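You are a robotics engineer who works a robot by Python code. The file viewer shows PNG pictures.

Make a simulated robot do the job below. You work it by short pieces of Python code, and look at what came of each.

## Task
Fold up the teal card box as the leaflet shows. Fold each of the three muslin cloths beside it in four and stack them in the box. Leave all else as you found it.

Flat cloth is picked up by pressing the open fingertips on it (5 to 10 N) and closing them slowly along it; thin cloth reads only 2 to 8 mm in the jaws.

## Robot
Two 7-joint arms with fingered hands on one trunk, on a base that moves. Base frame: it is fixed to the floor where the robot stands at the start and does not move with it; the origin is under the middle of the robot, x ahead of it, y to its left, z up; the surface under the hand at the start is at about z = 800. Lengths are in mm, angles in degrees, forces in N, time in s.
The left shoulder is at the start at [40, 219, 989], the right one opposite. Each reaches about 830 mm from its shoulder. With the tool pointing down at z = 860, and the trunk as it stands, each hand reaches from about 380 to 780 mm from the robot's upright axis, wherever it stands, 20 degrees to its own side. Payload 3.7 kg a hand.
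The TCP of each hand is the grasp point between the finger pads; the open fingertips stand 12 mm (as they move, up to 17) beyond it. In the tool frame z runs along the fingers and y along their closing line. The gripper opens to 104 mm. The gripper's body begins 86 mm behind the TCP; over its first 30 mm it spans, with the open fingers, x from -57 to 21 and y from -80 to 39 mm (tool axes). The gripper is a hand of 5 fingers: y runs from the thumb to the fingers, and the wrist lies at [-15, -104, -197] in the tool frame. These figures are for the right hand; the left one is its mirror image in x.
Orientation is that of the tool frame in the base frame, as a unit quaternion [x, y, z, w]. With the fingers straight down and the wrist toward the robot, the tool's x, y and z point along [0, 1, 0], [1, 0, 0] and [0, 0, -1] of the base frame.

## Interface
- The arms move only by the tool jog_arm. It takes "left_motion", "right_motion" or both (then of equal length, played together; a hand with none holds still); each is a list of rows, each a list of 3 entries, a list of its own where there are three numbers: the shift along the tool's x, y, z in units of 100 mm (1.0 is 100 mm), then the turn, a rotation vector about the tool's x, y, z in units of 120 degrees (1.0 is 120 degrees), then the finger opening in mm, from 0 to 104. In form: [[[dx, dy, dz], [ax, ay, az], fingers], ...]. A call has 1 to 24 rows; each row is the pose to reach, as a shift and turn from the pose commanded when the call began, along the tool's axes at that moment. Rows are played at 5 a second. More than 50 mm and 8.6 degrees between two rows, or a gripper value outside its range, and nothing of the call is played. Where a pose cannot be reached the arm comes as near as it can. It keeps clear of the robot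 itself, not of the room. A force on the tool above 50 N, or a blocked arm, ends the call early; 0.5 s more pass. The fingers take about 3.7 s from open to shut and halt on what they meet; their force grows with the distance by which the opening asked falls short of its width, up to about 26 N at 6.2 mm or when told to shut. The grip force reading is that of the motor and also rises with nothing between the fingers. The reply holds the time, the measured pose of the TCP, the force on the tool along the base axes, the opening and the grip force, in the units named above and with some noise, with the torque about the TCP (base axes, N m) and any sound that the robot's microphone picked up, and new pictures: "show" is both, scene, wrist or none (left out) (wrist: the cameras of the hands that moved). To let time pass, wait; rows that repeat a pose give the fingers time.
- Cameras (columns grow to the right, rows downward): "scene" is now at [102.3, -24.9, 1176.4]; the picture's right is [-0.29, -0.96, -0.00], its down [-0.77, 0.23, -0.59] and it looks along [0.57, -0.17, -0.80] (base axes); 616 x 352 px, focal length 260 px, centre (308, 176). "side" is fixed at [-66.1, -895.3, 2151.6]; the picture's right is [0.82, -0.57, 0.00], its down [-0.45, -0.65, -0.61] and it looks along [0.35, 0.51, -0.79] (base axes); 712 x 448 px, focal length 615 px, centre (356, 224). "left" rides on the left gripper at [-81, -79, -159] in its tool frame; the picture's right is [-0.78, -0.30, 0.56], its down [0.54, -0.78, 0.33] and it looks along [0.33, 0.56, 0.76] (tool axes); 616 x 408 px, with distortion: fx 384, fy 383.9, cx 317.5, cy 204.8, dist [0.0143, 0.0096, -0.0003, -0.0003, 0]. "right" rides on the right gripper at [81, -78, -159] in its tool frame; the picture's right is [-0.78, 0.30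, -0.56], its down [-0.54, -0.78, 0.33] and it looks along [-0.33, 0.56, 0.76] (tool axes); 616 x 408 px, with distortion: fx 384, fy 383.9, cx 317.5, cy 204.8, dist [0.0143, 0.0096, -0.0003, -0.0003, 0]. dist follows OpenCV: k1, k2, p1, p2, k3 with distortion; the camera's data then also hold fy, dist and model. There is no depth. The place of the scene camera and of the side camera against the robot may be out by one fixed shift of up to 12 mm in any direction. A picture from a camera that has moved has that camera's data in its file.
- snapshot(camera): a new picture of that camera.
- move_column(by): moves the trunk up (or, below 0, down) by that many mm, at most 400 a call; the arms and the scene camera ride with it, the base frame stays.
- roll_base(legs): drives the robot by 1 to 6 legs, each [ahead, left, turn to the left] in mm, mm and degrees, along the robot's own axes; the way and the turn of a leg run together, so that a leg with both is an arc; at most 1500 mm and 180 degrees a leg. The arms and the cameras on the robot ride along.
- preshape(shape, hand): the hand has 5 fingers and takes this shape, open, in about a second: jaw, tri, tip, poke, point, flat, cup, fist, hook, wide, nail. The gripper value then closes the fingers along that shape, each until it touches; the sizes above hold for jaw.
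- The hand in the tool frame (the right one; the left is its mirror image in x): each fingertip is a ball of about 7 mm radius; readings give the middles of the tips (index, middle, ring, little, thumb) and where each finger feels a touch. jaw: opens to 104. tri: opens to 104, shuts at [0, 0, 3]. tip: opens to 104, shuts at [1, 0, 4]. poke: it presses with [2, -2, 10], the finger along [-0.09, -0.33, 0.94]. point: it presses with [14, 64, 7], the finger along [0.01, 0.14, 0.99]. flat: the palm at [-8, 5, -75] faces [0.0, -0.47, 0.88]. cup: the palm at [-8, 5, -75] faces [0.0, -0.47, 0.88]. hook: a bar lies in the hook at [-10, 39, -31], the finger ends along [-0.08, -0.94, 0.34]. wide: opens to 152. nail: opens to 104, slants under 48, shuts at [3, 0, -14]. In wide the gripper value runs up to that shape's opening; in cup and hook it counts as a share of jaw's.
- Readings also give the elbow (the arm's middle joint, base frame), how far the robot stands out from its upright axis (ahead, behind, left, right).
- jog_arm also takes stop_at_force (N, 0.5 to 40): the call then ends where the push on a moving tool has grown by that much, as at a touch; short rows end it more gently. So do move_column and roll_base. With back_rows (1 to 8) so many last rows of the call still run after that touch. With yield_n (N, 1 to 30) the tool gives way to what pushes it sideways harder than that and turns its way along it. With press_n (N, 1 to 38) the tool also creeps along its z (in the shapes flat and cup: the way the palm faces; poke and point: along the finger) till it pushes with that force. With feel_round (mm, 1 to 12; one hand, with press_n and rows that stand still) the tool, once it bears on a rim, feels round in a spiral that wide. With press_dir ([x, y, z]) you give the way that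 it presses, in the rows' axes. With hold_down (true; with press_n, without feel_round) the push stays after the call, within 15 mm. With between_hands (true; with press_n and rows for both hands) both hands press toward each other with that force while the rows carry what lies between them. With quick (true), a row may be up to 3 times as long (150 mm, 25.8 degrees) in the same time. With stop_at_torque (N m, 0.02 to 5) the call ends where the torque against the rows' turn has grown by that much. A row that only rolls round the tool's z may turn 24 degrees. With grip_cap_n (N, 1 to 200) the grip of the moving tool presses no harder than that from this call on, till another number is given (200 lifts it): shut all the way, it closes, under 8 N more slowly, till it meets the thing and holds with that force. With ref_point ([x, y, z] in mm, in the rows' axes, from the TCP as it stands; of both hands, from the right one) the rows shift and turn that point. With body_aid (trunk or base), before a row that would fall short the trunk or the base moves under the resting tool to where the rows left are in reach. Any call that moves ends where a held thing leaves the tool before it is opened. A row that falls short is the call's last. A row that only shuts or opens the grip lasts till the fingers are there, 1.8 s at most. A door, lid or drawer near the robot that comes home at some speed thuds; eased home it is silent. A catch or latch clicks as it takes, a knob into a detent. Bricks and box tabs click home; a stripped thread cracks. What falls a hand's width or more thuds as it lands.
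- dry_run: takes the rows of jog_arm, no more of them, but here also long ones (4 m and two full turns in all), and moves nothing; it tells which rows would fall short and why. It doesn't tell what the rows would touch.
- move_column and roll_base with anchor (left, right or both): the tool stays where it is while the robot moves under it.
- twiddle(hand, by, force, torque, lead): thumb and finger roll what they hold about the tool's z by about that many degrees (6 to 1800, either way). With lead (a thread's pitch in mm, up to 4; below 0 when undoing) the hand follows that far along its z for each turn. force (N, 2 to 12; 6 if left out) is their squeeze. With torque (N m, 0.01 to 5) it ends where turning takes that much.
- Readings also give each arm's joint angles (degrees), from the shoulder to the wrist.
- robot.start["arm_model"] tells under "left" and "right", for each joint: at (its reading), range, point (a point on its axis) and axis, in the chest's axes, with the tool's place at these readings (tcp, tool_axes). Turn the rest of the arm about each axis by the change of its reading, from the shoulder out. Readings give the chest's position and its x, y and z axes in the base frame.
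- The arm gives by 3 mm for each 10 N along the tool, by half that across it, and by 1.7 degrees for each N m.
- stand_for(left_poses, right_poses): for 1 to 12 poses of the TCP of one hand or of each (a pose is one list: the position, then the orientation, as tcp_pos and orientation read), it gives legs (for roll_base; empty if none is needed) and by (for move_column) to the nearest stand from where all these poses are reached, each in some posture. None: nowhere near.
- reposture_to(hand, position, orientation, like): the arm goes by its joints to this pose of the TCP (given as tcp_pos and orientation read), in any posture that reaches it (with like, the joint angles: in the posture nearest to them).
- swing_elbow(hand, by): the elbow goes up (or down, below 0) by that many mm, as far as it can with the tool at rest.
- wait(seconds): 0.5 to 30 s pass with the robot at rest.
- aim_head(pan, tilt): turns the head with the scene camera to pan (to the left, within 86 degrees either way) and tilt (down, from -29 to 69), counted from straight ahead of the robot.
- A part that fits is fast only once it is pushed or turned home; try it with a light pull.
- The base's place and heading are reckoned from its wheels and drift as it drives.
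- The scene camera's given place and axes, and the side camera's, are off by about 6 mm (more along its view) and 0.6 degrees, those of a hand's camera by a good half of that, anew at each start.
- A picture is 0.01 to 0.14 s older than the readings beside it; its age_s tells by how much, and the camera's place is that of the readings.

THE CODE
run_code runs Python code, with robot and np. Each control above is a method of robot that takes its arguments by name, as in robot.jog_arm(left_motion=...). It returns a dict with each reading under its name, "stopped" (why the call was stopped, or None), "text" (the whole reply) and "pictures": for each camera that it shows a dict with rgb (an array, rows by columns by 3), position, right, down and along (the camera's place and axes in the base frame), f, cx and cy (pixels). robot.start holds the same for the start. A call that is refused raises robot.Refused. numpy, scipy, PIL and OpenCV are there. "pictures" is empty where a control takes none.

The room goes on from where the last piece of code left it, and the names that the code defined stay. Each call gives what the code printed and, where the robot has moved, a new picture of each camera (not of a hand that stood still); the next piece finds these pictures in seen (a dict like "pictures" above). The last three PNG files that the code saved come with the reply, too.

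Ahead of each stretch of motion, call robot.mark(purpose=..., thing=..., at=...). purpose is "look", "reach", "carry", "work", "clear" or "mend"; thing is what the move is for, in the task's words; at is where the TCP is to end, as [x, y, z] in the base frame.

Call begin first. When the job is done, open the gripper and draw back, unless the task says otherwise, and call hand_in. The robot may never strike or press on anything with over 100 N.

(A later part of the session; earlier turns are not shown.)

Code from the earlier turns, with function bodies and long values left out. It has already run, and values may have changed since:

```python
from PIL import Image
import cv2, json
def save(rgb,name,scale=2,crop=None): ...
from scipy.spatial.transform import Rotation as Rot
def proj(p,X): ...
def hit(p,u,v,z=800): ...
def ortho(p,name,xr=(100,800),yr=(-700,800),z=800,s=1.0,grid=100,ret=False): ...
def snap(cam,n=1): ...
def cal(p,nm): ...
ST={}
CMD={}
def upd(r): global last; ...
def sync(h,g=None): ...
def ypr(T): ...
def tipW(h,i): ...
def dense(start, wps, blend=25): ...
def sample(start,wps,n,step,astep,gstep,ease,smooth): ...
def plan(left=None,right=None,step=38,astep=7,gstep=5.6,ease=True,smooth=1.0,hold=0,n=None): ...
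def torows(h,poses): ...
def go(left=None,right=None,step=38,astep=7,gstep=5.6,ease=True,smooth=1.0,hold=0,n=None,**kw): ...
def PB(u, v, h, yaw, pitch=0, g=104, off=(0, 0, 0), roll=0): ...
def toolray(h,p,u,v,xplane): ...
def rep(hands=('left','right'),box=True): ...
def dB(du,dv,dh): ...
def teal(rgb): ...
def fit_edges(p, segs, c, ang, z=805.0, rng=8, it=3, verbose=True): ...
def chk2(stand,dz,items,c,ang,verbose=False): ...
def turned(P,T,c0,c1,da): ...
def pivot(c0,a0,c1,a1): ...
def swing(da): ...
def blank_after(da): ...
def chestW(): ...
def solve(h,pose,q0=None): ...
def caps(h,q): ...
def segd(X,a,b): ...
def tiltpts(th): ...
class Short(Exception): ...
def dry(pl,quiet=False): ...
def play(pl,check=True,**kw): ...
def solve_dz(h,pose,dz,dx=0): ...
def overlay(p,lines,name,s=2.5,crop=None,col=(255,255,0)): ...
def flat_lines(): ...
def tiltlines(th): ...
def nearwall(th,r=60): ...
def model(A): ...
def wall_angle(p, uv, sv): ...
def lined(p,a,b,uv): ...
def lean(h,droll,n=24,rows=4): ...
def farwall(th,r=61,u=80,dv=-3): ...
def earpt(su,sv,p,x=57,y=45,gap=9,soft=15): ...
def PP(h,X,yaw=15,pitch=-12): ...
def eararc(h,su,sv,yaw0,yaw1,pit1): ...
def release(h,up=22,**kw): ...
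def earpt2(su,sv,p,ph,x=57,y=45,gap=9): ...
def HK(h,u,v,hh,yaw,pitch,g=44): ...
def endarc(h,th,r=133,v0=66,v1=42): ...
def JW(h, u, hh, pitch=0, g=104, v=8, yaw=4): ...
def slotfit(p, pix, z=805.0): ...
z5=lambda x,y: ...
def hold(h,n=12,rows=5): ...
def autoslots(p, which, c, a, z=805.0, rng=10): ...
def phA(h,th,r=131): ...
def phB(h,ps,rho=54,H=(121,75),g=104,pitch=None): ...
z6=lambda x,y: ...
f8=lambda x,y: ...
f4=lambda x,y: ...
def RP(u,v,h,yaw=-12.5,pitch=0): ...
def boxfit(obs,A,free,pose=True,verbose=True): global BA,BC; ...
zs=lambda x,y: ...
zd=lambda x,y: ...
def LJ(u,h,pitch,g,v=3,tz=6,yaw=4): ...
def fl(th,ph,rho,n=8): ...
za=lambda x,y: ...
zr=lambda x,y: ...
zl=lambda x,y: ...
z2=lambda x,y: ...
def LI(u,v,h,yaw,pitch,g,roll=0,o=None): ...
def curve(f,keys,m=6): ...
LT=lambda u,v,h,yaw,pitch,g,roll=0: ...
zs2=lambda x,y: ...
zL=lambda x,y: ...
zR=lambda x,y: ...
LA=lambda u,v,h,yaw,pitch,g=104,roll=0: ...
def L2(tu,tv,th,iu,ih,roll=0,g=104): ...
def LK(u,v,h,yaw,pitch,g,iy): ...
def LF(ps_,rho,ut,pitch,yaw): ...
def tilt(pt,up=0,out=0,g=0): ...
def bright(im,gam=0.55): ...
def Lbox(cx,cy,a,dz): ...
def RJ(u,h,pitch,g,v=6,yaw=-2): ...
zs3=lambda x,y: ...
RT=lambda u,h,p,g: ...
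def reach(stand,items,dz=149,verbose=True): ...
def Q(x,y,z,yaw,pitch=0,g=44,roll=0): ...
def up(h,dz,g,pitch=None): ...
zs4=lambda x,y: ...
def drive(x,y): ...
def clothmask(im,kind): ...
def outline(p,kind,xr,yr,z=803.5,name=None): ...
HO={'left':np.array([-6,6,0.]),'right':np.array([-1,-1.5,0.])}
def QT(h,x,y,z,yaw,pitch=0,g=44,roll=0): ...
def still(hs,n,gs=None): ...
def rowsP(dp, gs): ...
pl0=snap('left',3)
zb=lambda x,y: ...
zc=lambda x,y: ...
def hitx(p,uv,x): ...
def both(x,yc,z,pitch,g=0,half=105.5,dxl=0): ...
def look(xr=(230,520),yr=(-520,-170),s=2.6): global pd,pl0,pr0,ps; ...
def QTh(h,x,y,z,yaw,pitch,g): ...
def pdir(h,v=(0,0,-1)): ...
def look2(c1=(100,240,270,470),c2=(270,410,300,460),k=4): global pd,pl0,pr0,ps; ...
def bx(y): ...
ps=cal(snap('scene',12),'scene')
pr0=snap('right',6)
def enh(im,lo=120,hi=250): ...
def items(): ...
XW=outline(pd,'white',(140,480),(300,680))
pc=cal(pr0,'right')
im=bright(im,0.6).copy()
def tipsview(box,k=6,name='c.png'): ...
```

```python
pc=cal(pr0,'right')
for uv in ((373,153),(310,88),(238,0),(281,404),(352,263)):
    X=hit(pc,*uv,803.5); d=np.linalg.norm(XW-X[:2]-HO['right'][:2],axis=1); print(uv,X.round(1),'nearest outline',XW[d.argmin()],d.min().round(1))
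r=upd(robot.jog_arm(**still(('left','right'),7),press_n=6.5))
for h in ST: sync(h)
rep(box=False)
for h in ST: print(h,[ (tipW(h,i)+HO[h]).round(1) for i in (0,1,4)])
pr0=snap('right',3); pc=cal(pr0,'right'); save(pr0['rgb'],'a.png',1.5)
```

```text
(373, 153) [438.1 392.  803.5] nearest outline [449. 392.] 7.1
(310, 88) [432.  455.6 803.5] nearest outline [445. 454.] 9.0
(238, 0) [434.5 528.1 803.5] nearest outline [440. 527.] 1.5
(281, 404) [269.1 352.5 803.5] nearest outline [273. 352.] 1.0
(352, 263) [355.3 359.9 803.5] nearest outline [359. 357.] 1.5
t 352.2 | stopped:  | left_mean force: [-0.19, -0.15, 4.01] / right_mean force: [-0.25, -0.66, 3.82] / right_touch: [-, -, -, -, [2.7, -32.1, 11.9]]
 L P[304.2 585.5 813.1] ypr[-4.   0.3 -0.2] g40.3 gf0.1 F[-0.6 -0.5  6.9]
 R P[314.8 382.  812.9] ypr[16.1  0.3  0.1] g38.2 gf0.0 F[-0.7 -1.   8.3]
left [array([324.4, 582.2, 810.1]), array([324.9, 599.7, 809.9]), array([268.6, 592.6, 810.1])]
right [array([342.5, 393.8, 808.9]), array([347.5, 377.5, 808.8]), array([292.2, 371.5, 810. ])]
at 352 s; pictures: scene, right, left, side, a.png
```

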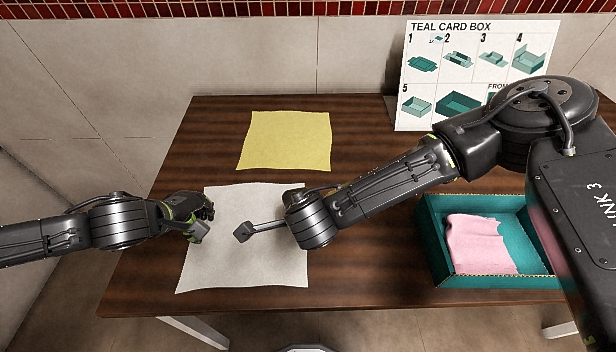

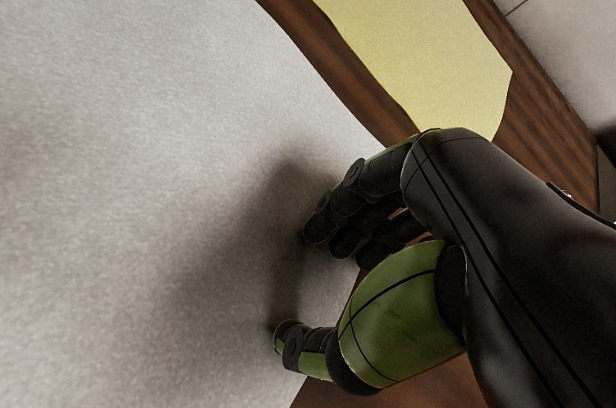

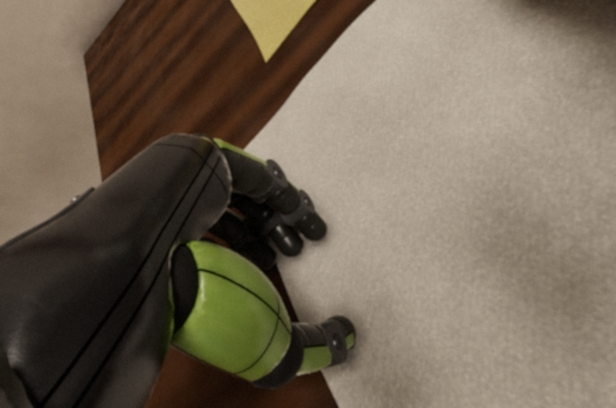

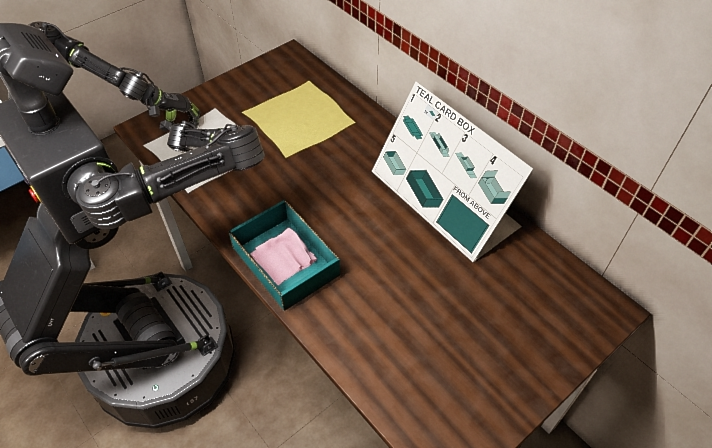

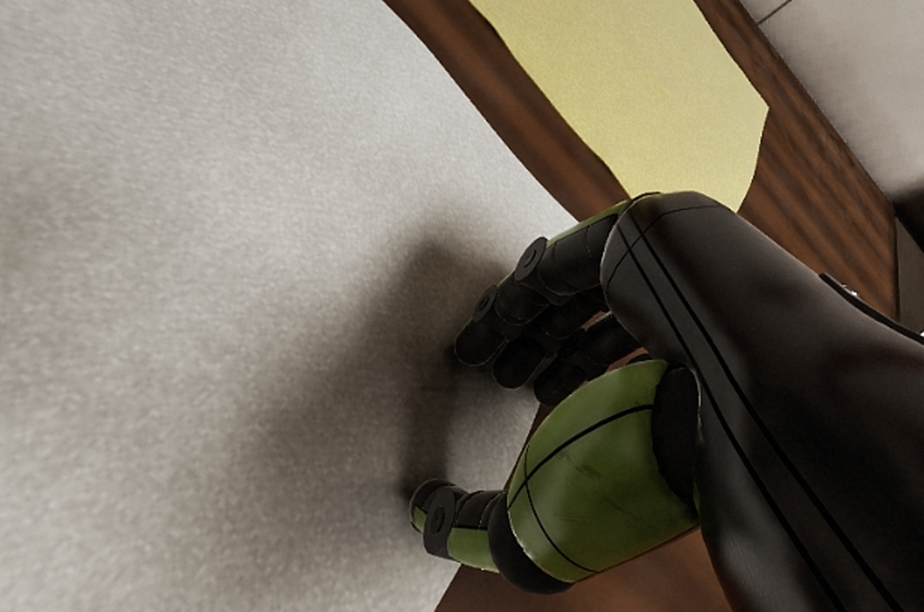

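```python
def tilt(h,dp,n=4,press=6.5):
    P,T,g=CMD[h]; T2=T@Rot.from_rotvec([np.radians(-dp),0,0]).as_matrix()
    return torows(h,[(P,T2,g)]*n),ypr(T2)
rows,y=tilt('right',-1.0); print(y)
assert y[1]<0
r=upd(robot.jog_arm(right_motion=rows,press_n=6.5)); sync('right'); rep(box=False); print(ST['right']['M'],ST['left']['M'])
```

```text
[16.1 -0.7  0.1]
t 353.5 | stopped:  | left_mean force: [-0.75, -0.72, 6.54] / right_mean force: [-0.42, -1.25, 5.82]
 L P[304.7 585.4 812.8] ypr[-4.1  0.5  0. ] g40.1 gf0.1 F[-0.6 -0.7  5.7]
 R P[314.8 381.5 812.2] ypr[16.3 -0.3  0.2] g39.6 gf0.1 F[-0.3 -0.8  5.1]
[0.  0.  0.1] [-0.1 -0.1 -0. ]
at 354 s; pictures: scene, side
```

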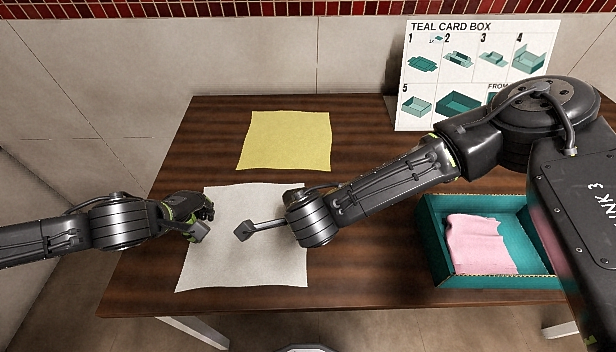

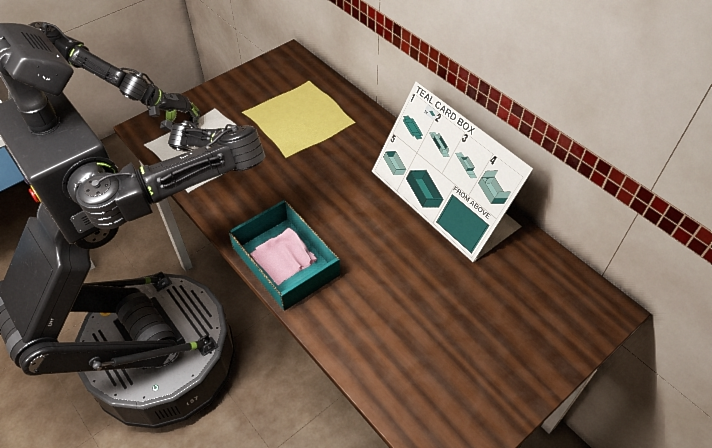

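```python
robot.mark(purpose='work',thing='white muslin cloth, first fold',at=[310,484,813])
r=upd(robot.jog_arm(**still(('left','right'),4,[0]*4),press_n=6.5))
for h in ST: sync(h,0)
rep(box=False); print(ST['left']['tips'].round(0).tolist(),ST['right']['tips'].round(0).tolist())
look((130,480),(310,670),2.4)
```

```text
t 359.4 | stopped:  | left_mean force: [-0.19, -1.1, 6.77] / right_mean force: [-0.18, 0.96, 5.4]
 L P[304.3 584.5 815.3] ypr[-4.   0.4 -0.1] g0.0 gf25.7 F[-0.2 -1.1  6.6]
 R P[314.7 382.3 812. ] ypr[16.3  0.   0.2] g0.0 gf25.9 F[-0.2  0.8  5.4]
[[-6.0, 2.0, 4.0], [9.0, 3.0, 5.0], [28.0, -0.0, 0.0], [44.0, 1.0, -12.0], [1.0, -8.0, 3.0]] [[7.0, 0.0, 3.0], [-10.0, -0.0, 4.0], [-28.0, 0.0, 2.0], [-42.0, 1.0, -12.0], [-3.0, -2.0, 1.0]]
at 360 s; pictures: scene, right, left, side, a.png, b.png, c.png
```

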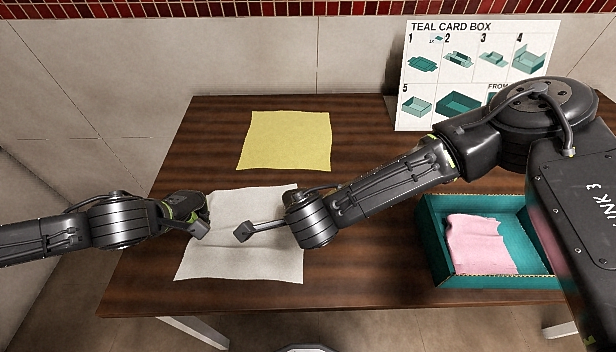

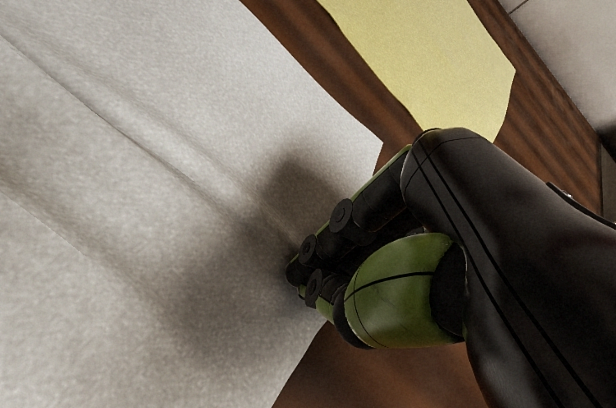

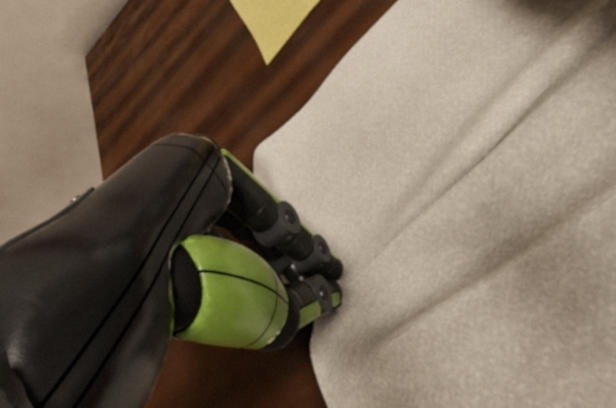

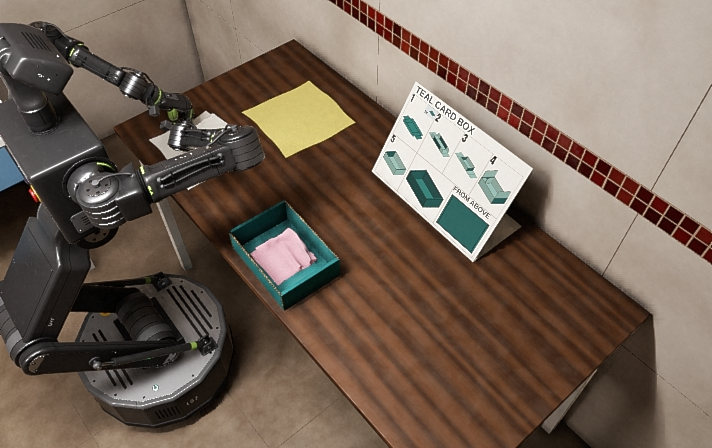

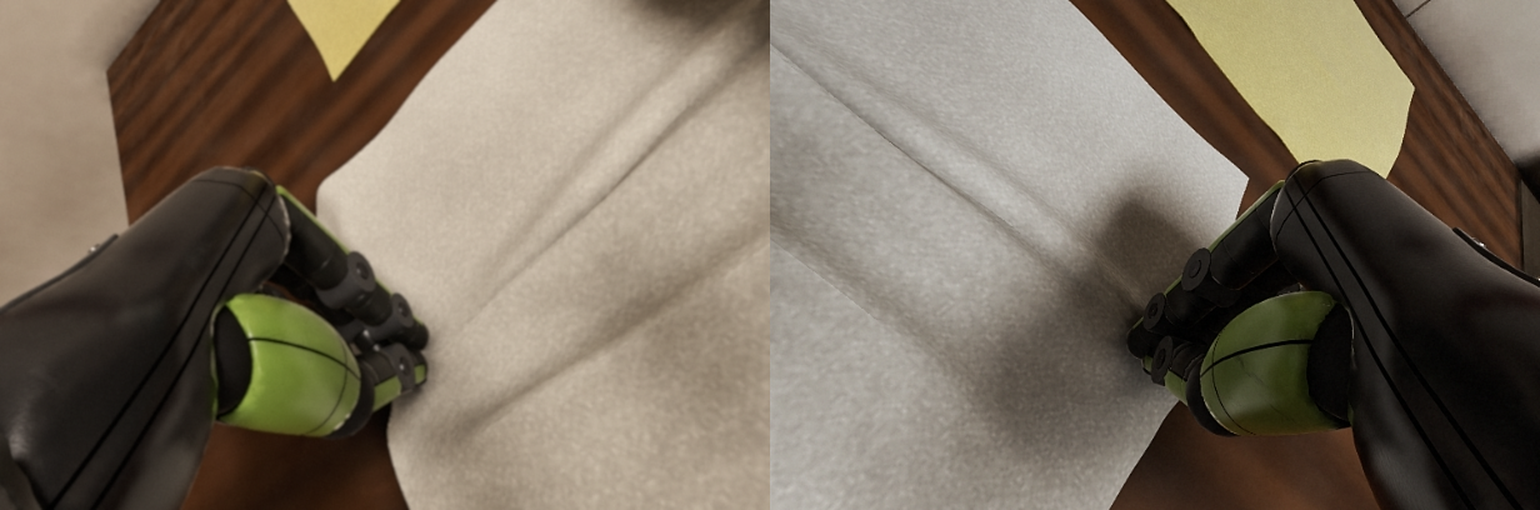

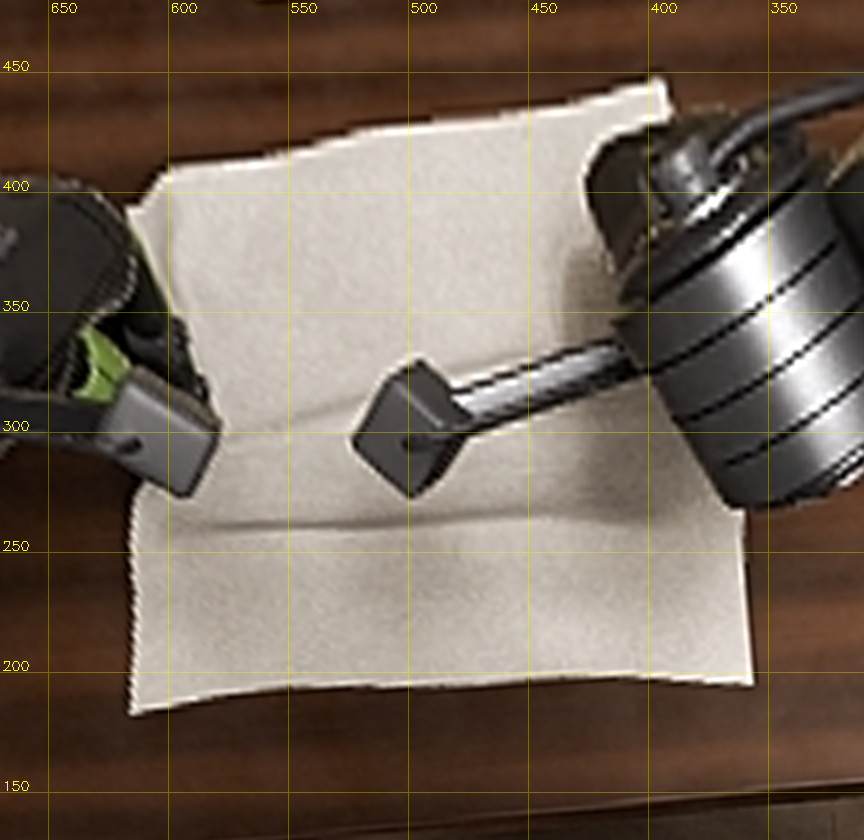

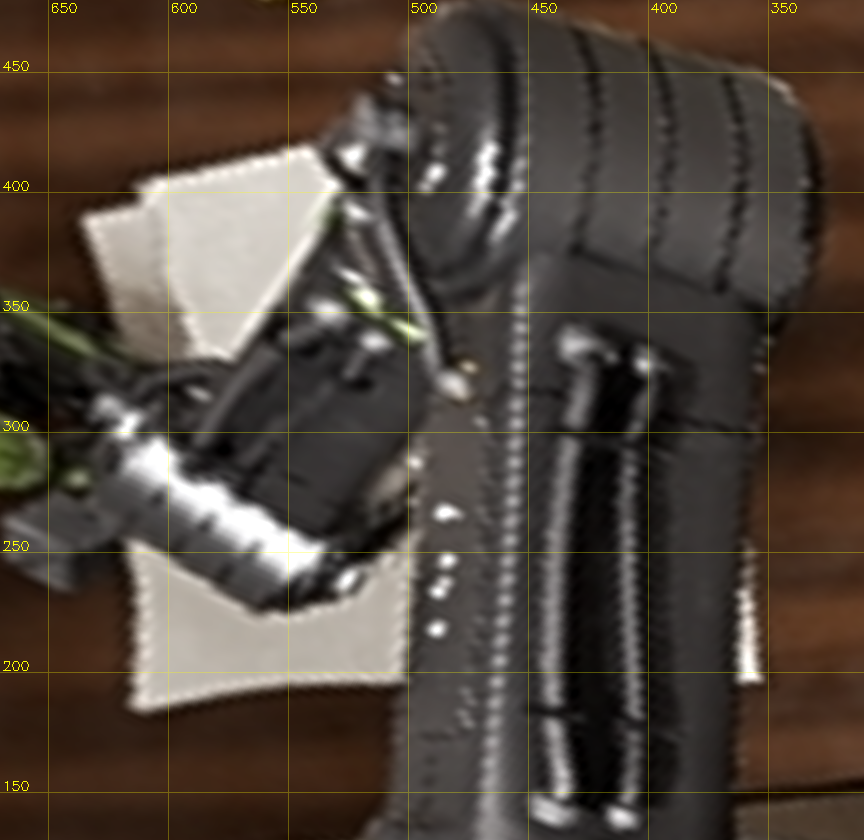

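```python
L=CMD['left'];R=CMD['right']
go(left=[(L[0]+[0,-1,28],L[1],0)],right=[(R[0]+[0,1,30],R[1],0)],step=10)
for h in ST: sync(h,0)
rep(box=False); print(ST['left']['tips'].round(0).tolist(),ST['right']['tips'].round(0).tolist())
look((130,480),(310,670),2.4)
```

```text
t 363.3 | stopped:  | 
 L P[303.8 585.2 840.2] ypr[-3.9  0.2  0. ] g0.0 gf5.9 F[0.  0.1 0.1]
 R P[314.7 382.4 839.2] ypr[16.3 -0.2  0. ] g0.0 gf3.5 F[ 0.1 -0.4 -0.4]
[[-5.0, 5.0, 3.0], [12.0, 3.0, 4.0], [28.0, 4.0, 0.0], [43.0, 6.0, -12.0], [3.0, 1.0, 0.0]] [[7.0, 3.0, 4.0], [-12.0, 4.0, 5.0], [-28.0, 3.0, 1.0], [-43.0, 5.0, -13.0], [-2.0, -2.0, 1.0]]
at 363 s; pictures: scene, right, left, side, a.png, b.png, c.png
```

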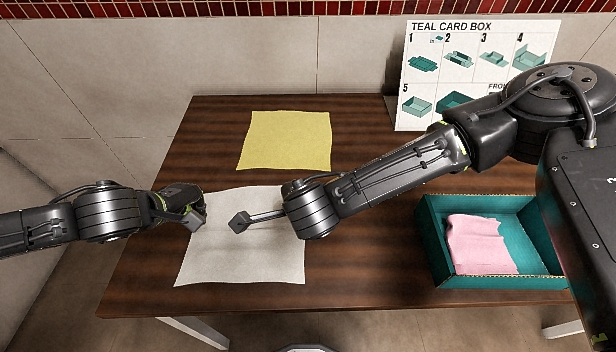

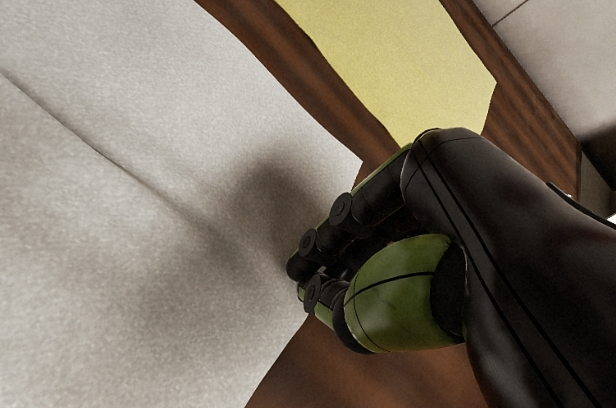

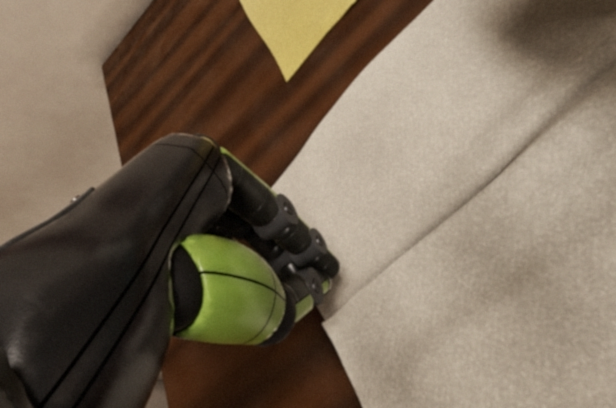

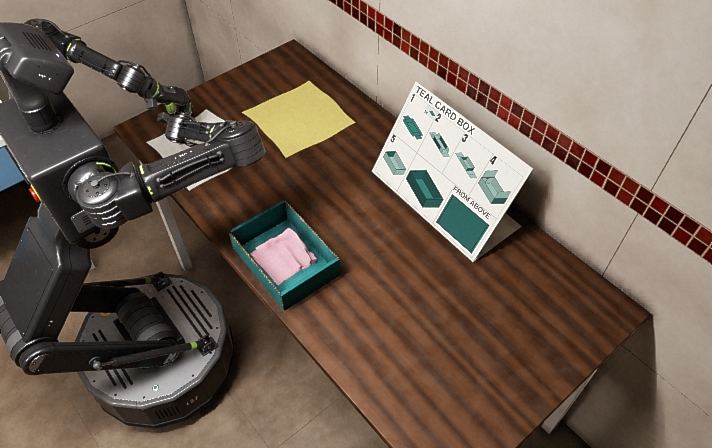

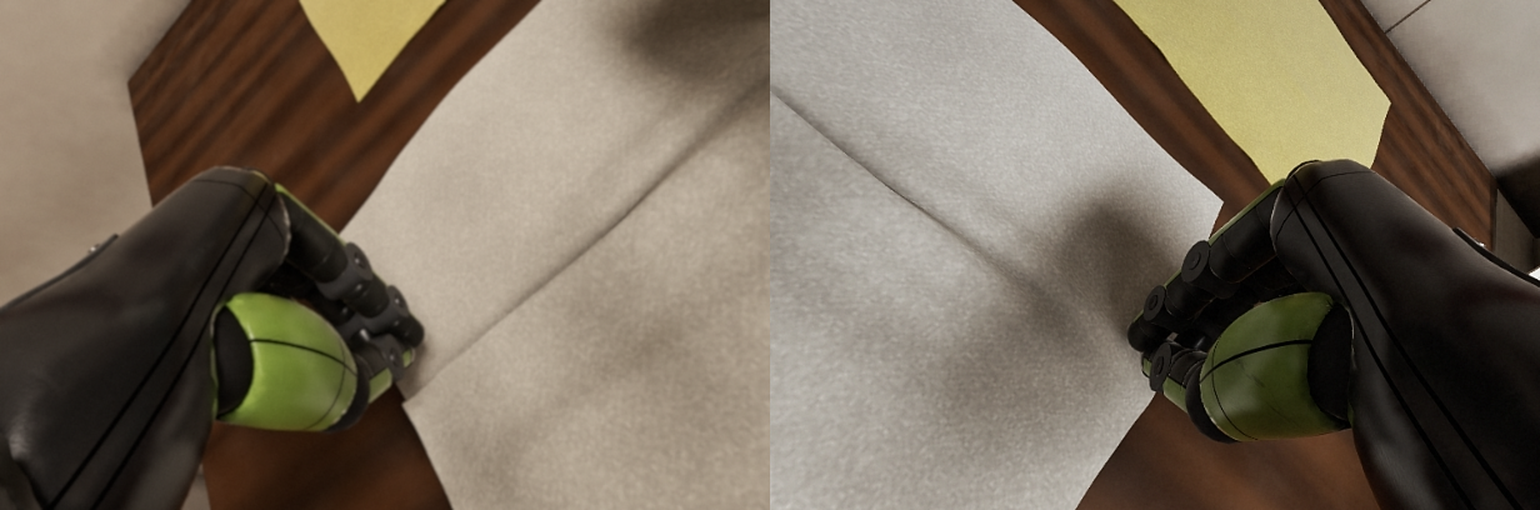

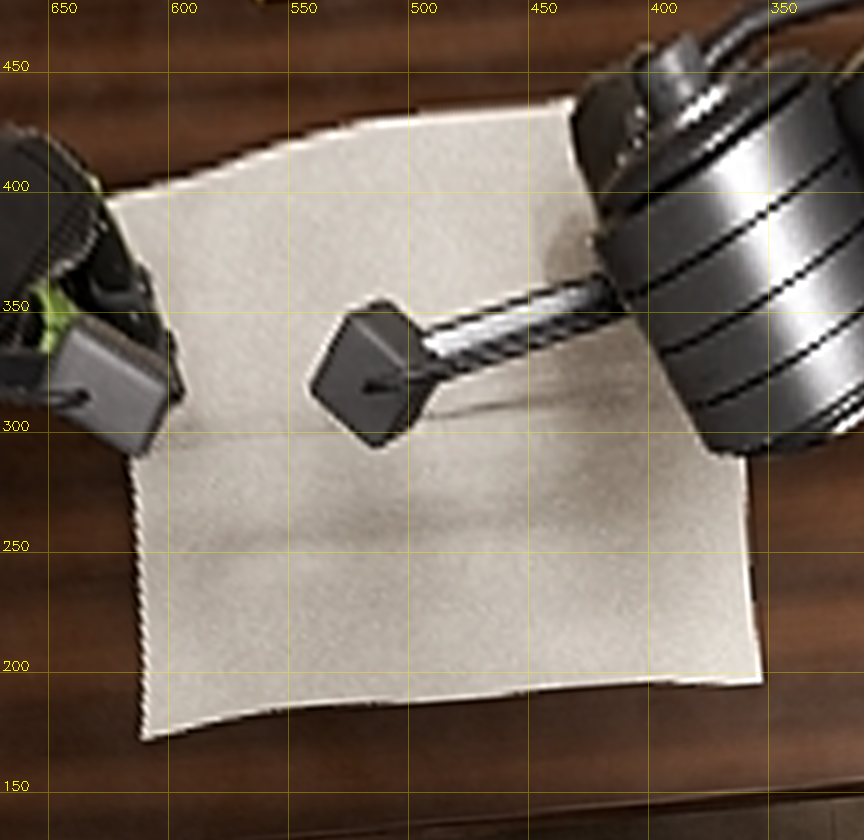

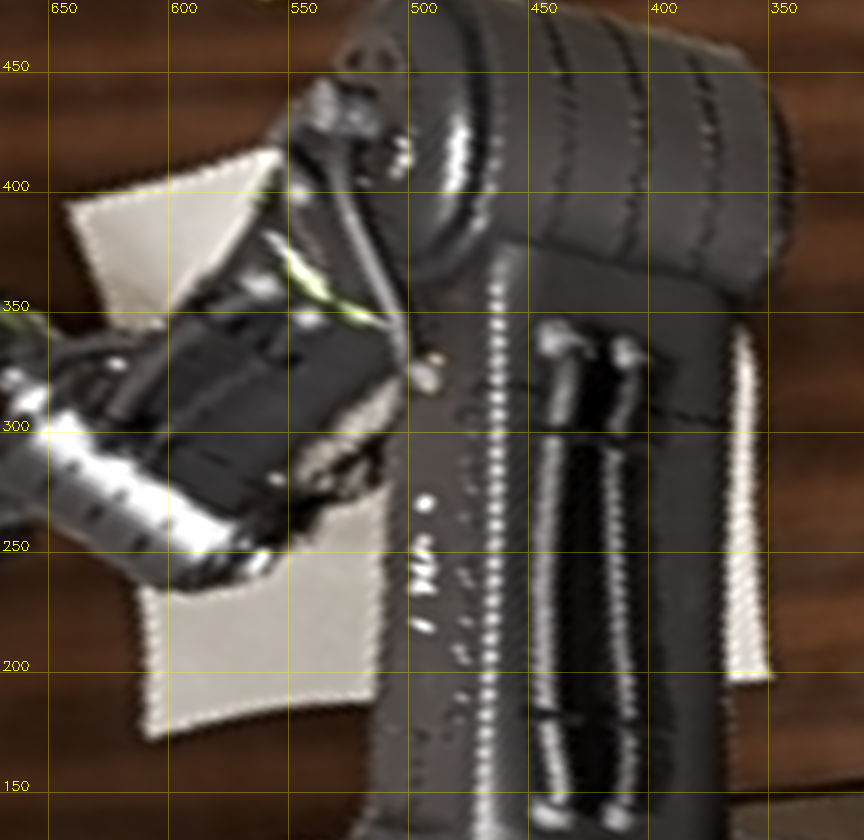

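```python
pc=cal(pr0,'right'); pl0=snap('left',8); pr0=snap('right',8)
def shifted(p,h):
    q=dict(p); q['position']=np.array(p['position'])+HO[h]; return q
pl_=shifted(pl0,'left'); pr_=shifted(cal(pr0,'right'),'right')
for z in (810,816,822,828):
    print(z,'L',[hit(pl_,u,v,z)[:2].round(0) for u,v in((324,322),(420,245),(510,166),(612,70))],'R',[hit(pr_,u,v,z)[:2].round(0) for u,v in((5,73),(100,152),(200,228))])
print('R far corner',hit(pr_,362,161,803.5),'R far edge',hit(pr_,300,108,803.5),'R side',hit(pr_,244,405,803.5),hit(pr_,310,315,803.5))
print('L side',hit(pl_,359,405,803.5),'L far edge',hit(pl_,275,185,803.5),hit(pl_,360,72,803.5))
save(np.hstack([enh(pl0['rgb'],110,220),enh(pr0['rgb'],70,200)]),'a.png',1.25)
```

```text
810 L [array([288., 614.]), array([294., 545.]), array([302., 488.]), array([313., 429.])] R [array([297., 541.]), array([302., 492.]), array([310., 435.])]
816 L [array([285., 611.]), array([292., 544.]), array([299., 488.]), array([310., 432.])] R [array([295., 538.]), array([299., 491.]), array([308., 435.])]
822 L [array([283., 608.]), array([289., 543.]), array([297., 489.]), array([307., 435.])] R [array([293., 534.]), array([297., 489.]), array([305., 435.])]
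828 L [array([281., 604.]), array([286., 542.]), array([294., 490.]), array([304., 437.])] R [array([290., 531.]), array([294., 487.]), array([302., 435.])]
R far corner [444.9 390.  803.5] R far edge [431.5 449.9 803.5] R side [265.6 359.  803.5] [323.7 356.  803.5]
L side [243.6 616.1 803.5] L far edge [400.6 613.9 803.5] [432.3 516.4 803.5]
at 363 s; pictures: a.png
```

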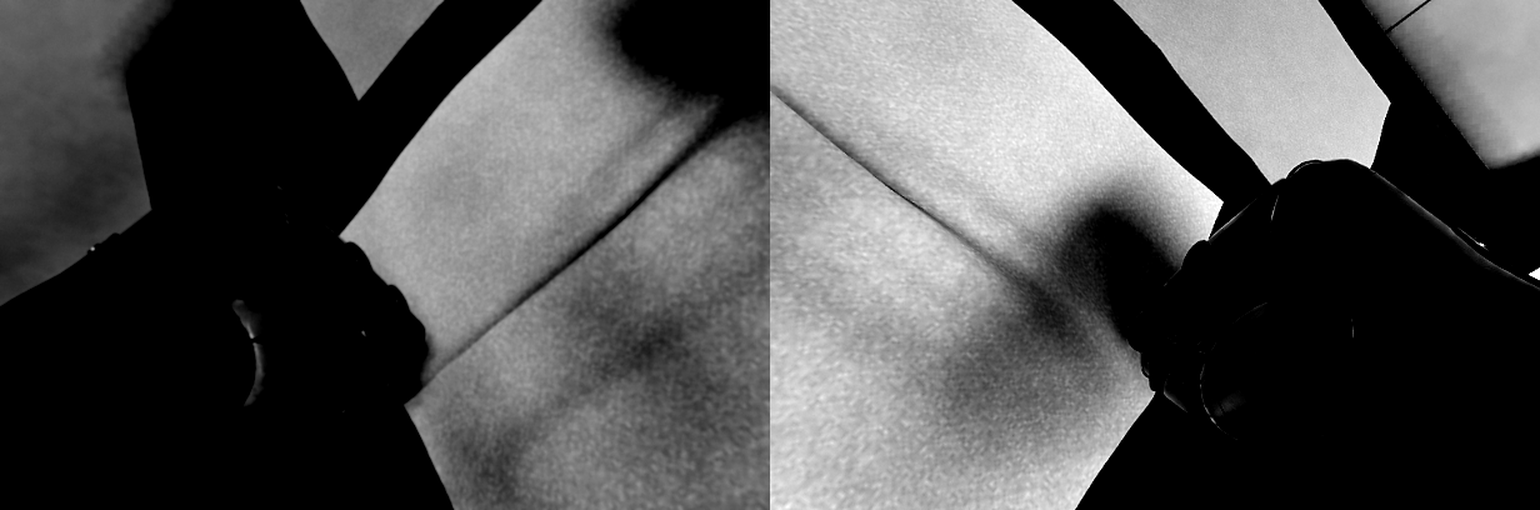

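```python
robot.mark(purpose='mend',thing='white muslin cloth, pinch missed',at=[304,487,814])
go(left=[QT('left',291,592,842,-4,0.1,26),QT('left',290,592,836,-4,0.1,40),QT('left',290,592,819,-4,0.1,40)],
   right=[QT('right',318,383,840,16,-0.4,26),QT('right',317,384,834,16,-0.4,40),QT('right',317,384,818,16,-0.4,40)],step=14,smooth=0.3)
r=upd(robot.jog_arm(**still(('left','right'),6),press_n=9))
for h in ST: sync(h)
rep(box=False); print(ST['left']['tips'].round(0).tolist(),ST['right']['tips'].round(0).tolist())
look((130,480),(310,670),2.4)
```

```text
t 367.8 | stopped:  | left_mean force: [-0.19, 0.86, 6.5] / left_touch: [-, -, -, -, [-2.1, -30.3, 11.9]] / right_mean force: [0.23, -1.07, 6.43] / right_touch: [-, -, -, -, [2.9, -31.0, 12.3]]
 L P[297.6 586.6 813.1] ypr[-3.9  0.6  0.1] g37.7 gf0.1 F[-0.6  1.6 11.5]
 R P[313.3 385.6 812.1] ypr[15.8 -0.4 -0. ] g40.1 gf0.1 F[ 0.6 -2.  10.2]
[[-6.0, 26.0, 3.0], [11.0, 27.0, 4.0], [28.0, 27.0, 0.0], [42.0, 30.0, -11.0], [0.0, -27.0, 3.0]] [[6.0, 28.0, 4.0], [-12.0, 27.0, 4.0], [-28.0, 27.0, 1.0], [-41.0, 29.0, -13.0], [-1.0, -28.0, 3.0]]
at 368 s; pictures: scene, right, left, side, a.png, b.png, c.png
```

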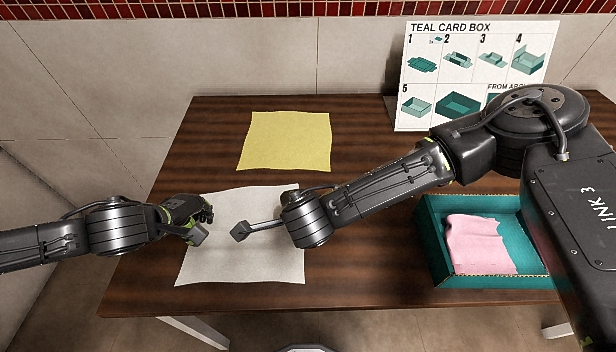

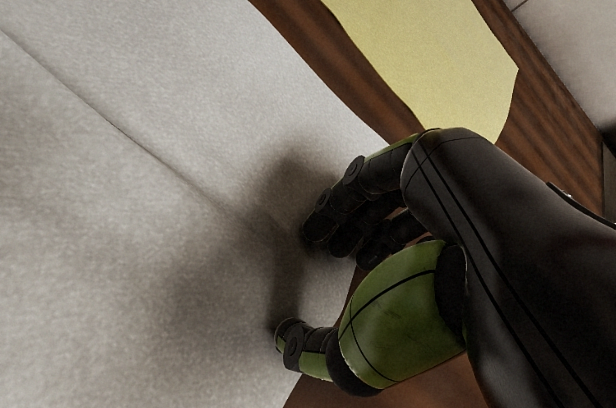

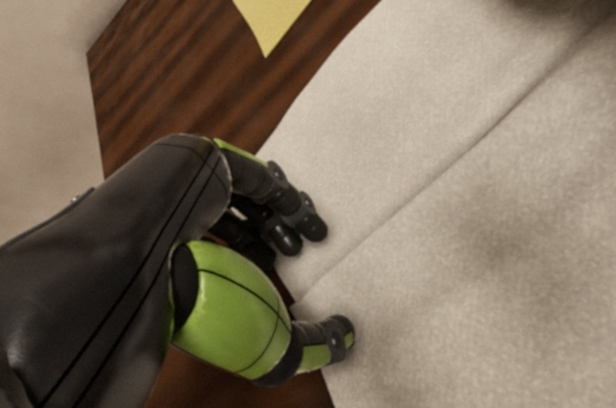

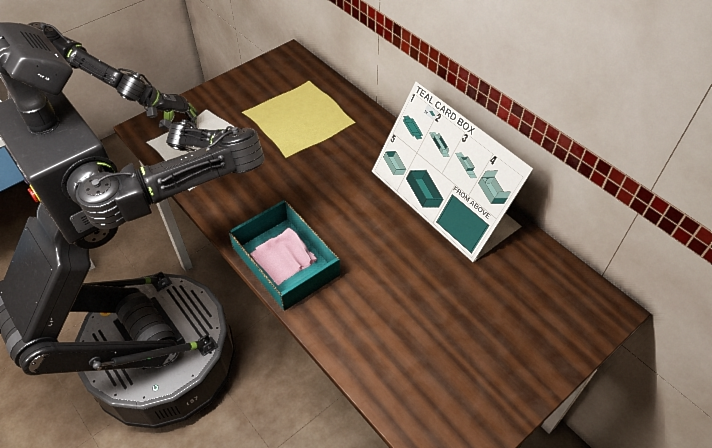

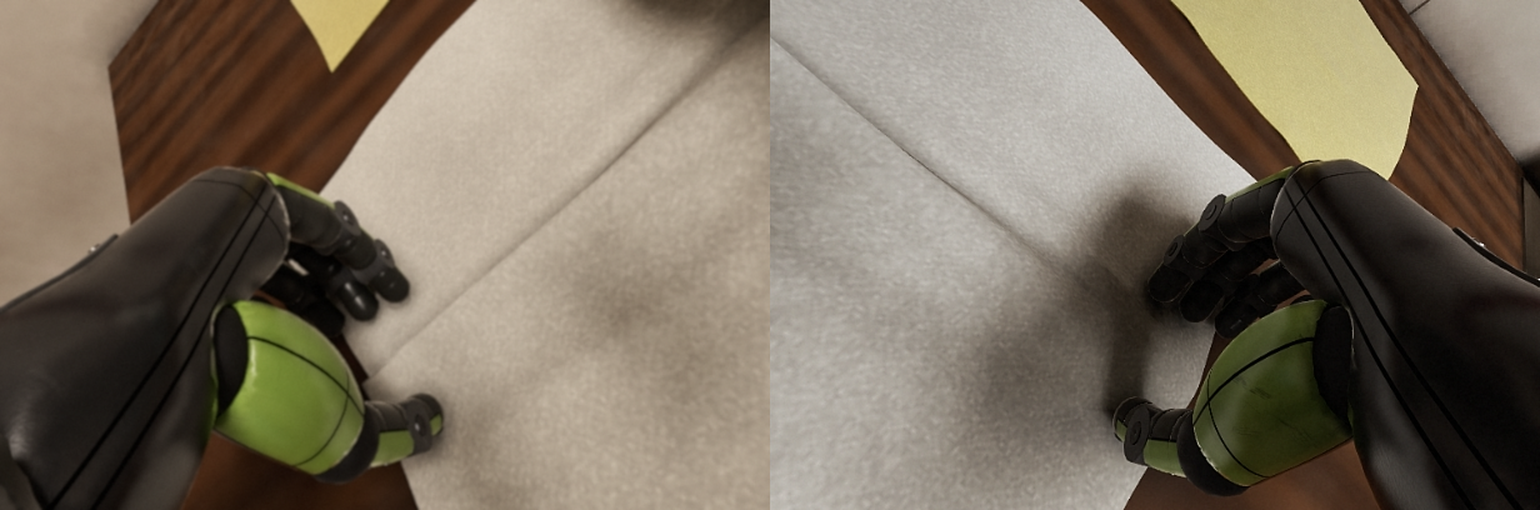

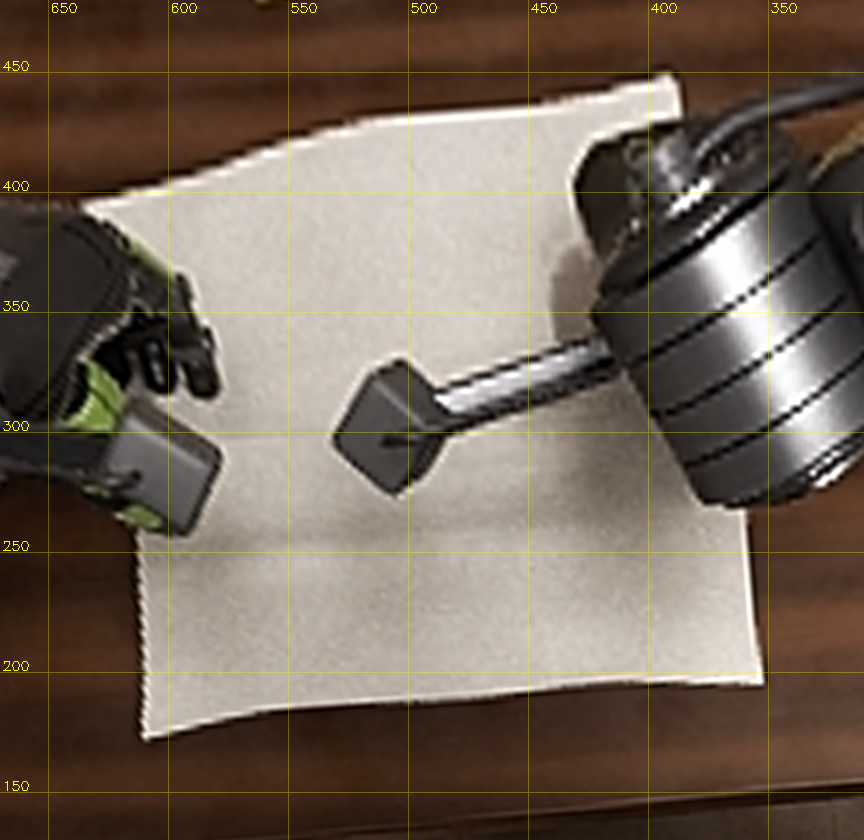

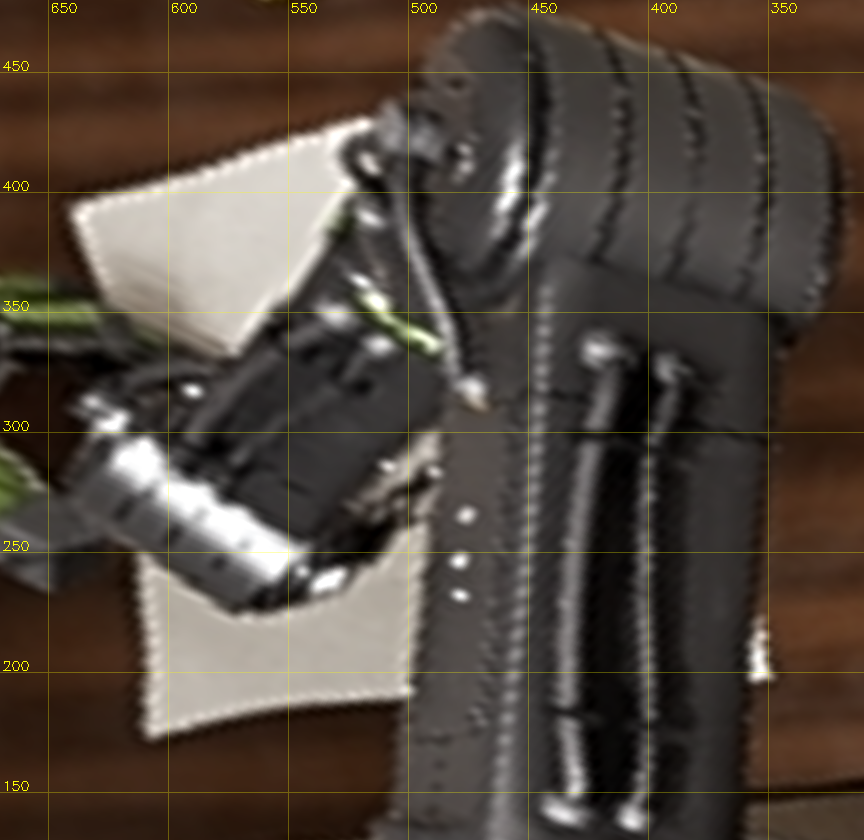

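```python
prn=shifted(cal(snap('right',10),'right'),'right'); pln=shifted(snap('left',10),'left')
def hp(im,s1,s2):
    g=im.astype(np.float32).mean(2); return (cv2.GaussianBlur(g,(0,0),s1)-cv2.GaussianBlur(g,(0,0),s2))/(cv2.GaussianBlur(g,(0,0),s2)+5)
def sweep(pa,pb,xr,yr,zs,s=2,s1=1.0,s2=4,win=(6,22)):
    C=[]
    for z in zs:
        a=hp(ortho(pa,'',xr,yr,z,s,ret=True),s1,s2); b=hp(ortho(pb,'',xr,yr,z,s,ret=True),s1,s2)
        f=lambda m:cv2.GaussianBlur(m,(0,0),sigmaX=win[1],sigmaY=win[0])
        C.append(f(a*b)/np.sqrt(f(a*a)*f(b*b)+1e-12))
    return np.array(C)
import matplotlib; matplotlib.use('Agg'); import matplotlib.pyplot as plt
zs=np.arange(785,845,1.0); xr=(220,400); yr=(430,560)
fig,ax=plt.subplots(2,3,figsize=(15,8))
for i,(pa,pb,s1) in enumerate(((pr_,prn,0.8),(pln,prn,1.5))):
    C=sweep(pa,pb,xr,yr,zs,s1=s1)
    for j,y in enumerate((520,490,460)):
        ax[i,j].imshow(C[:,::-1,int((yr[1]-y)*2)],origin='lower',extent=[xr[0],xr[1],zs[0],zs[-1]],aspect='auto',vmin=0,vmax=1); ax[i,j].set_title(f'y={y}')
plt.tight_layout(); plt.savefig('a.png',dpi=80)
save(bright(pln['rgb'],1.0),'b.png',5,(250,220,400,408))
```

```text
Traceback (most recent call last):
  File "code179", line 11, in <module>
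    import matplotlib; matplotlib.use('Agg'); import matplotlib.pyplot as plt
    ^^^^^^^^^^^^^^^^^
ModuleNotFoundError: No module named 'matplotlib'
at 368 s; pictures: none, as the robot has not moved
```

```python
zs=np.arange(785,845,1.0); xr=(220,400); yr=(430,560); rowsI=[]
for i,(pa,pb,s1) in enumerate(((pr_,prn,0.8),(pln,prn,1.5))):
    C=sweep(pa,pb,xr,yr,zs,s1=s1); ims=[]
    for j,y in enumerate((520,490,460)):
        S=C[:,::-1,int((yr[1]-y)*2)]
        print(i,y,[(int(xr[0]+k/2),int(zs[S[:,k].argmax()]),round(float(S[:,k].max()),1)) for k in range(20,360,16)])
        im=cv2.resize((np.clip(S[::-1],0,1)*255).astype(np.uint8),(480,300)); ims.append(cv2.applyColorMap(im,cv2.COLORMAP_VIRIDIS)[...,::-1])
    rowsI.append(np.hstack(ims))
Image.fromarray(np.vstack(rowsI)).save('a.png')
save(bright(pln['rgb'],1.0),'b.png',5,(250,220,400,408))
```

```text
0 520 [(230, 785, 0.4), (238, 844, 0.7), (246, 844, 0.7), (254, 844, 0.6), (262, 844, 0.6), (270, 844, 0.6), (278, 844, 0.6), (286, 838, 0.6), (294, 824, 0.6), (302, 815, 0.6), (310, 808, 0.4), (318, 810, 0.2), (326, 809, 0.2), (334, 810, 0.1), (342, 809, 0.1), (350, 807, 0.1), (358, 815, 0.0), (366, 808, 0.1), (374, 810, 0.0), (382, 804, 0.0), (390, 843, 0.1), (398, 834, 0.1)]
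0 490 [(230, 844, 0.5), (238, 844, 0.5), (246, 844, 0.5), (254, 844, 0.5), (262, 844, 0.4), (270, 844, 0.4), (278, 828, 0.4), (286, 828, 0.8), (294, 824, 0.9), (302, 820, 0.9), (310, 814, 0.8), (318, 814, 0.8), (326, 814, 0.9), (334, 814, 0.9), (342, 814, 0.9), (350, 813, 0.9), (358, 813, 0.9), (366, 812, 0.9), (374, 811, 0.8), (382, 810, 0.7), (390, 809, 0.6), (398, 808, 0.5)]
0 460 [(230, 844, 0.3), (238, 844, 0.3), (246, 844, 0.3), (254, 827, 0.3), (262, 820, 0.6), (270, 820, 0.9), (278, 822, 0.9), (286, 824, 0.9), (294, 821, 0.9), (302, 818, 0.9), (310, 814, 0.9), (318, 812, 0.9), (326, 814, 0.9), (334, 814, 0.9), (342, 814, 0.9), (350, 813, 0.9), (358, 813, 0.9), (366, 812, 0.9), (374, 811, 0.9), (382, 811, 0.9), (390, 810, 0.9), (398, 810, 0.9)]
1 520 [(230, 785, 0.0), (238, 819, 0.1), (246, 844, 0.0), (254, 806, 0.1), (262, 842, 0.1), (270, 807, 0.2), (278, 824, 0.2), (286, 811, 0.1), (294, 838, 0.1), (302, 802, 0.6), (310, 799, 0.9), (318, 799, 0.7), (326, 799, 0.5), (334, 798, 0.4), (342, 798, 0.3), (350, 798, 0.2), (358, 797, 0.2), (366, 797, 0.1), (374, 819, 0.1), (382, 844, 0.3), (390, 838, 0.3), (398, 831, 0.5)]
1 490 [(230, 785, 0.0), (238, 785, 0.3), (246, 844, 0.0), (254, 804, 0.0), (262, 804, 0.0), (270, 787, 0.0), (278, 800, 0.1), (286, 804, 0.5), (294, 810, 0.8), (302, 807, 0.9), (310, 800, 1.0), (318, 799, 0.9), (326, 799, 0.9), (334, 798, 0.9), (342, 797, 0.9), (350, 797, 0.9), (358, 797, 0.9), (366, 797, 0.9), (374, 796, 0.9), (382, 796, 0.9), (390, 796, 0.6), (398, 831, 0.4)]
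1 460 [(230, 785, 0.0), (238, 785, 0.2), (246, 844, 0.0), (254, 842, 0.1), (262, 790, 0.2), (270, 812, 0.1), (278, 798, 0.1), (286, 801, 0.1), (294, 831, 0.2), (302, 817, 0.5), (310, 805, 0.9), (318, 799, 0.9), (326, 799, 0.9), (334, 799, 0.8), (342, 797, 0.8), (350, 796, 0.8), (358, 794, 0.6), (366, 796, 0.5), (374, 792, 0.3), (382, 787, 0.2), (390, 785, 0.2), (398, 830, 0.2)]
at 368 s; pictures: a.png, b.png
```

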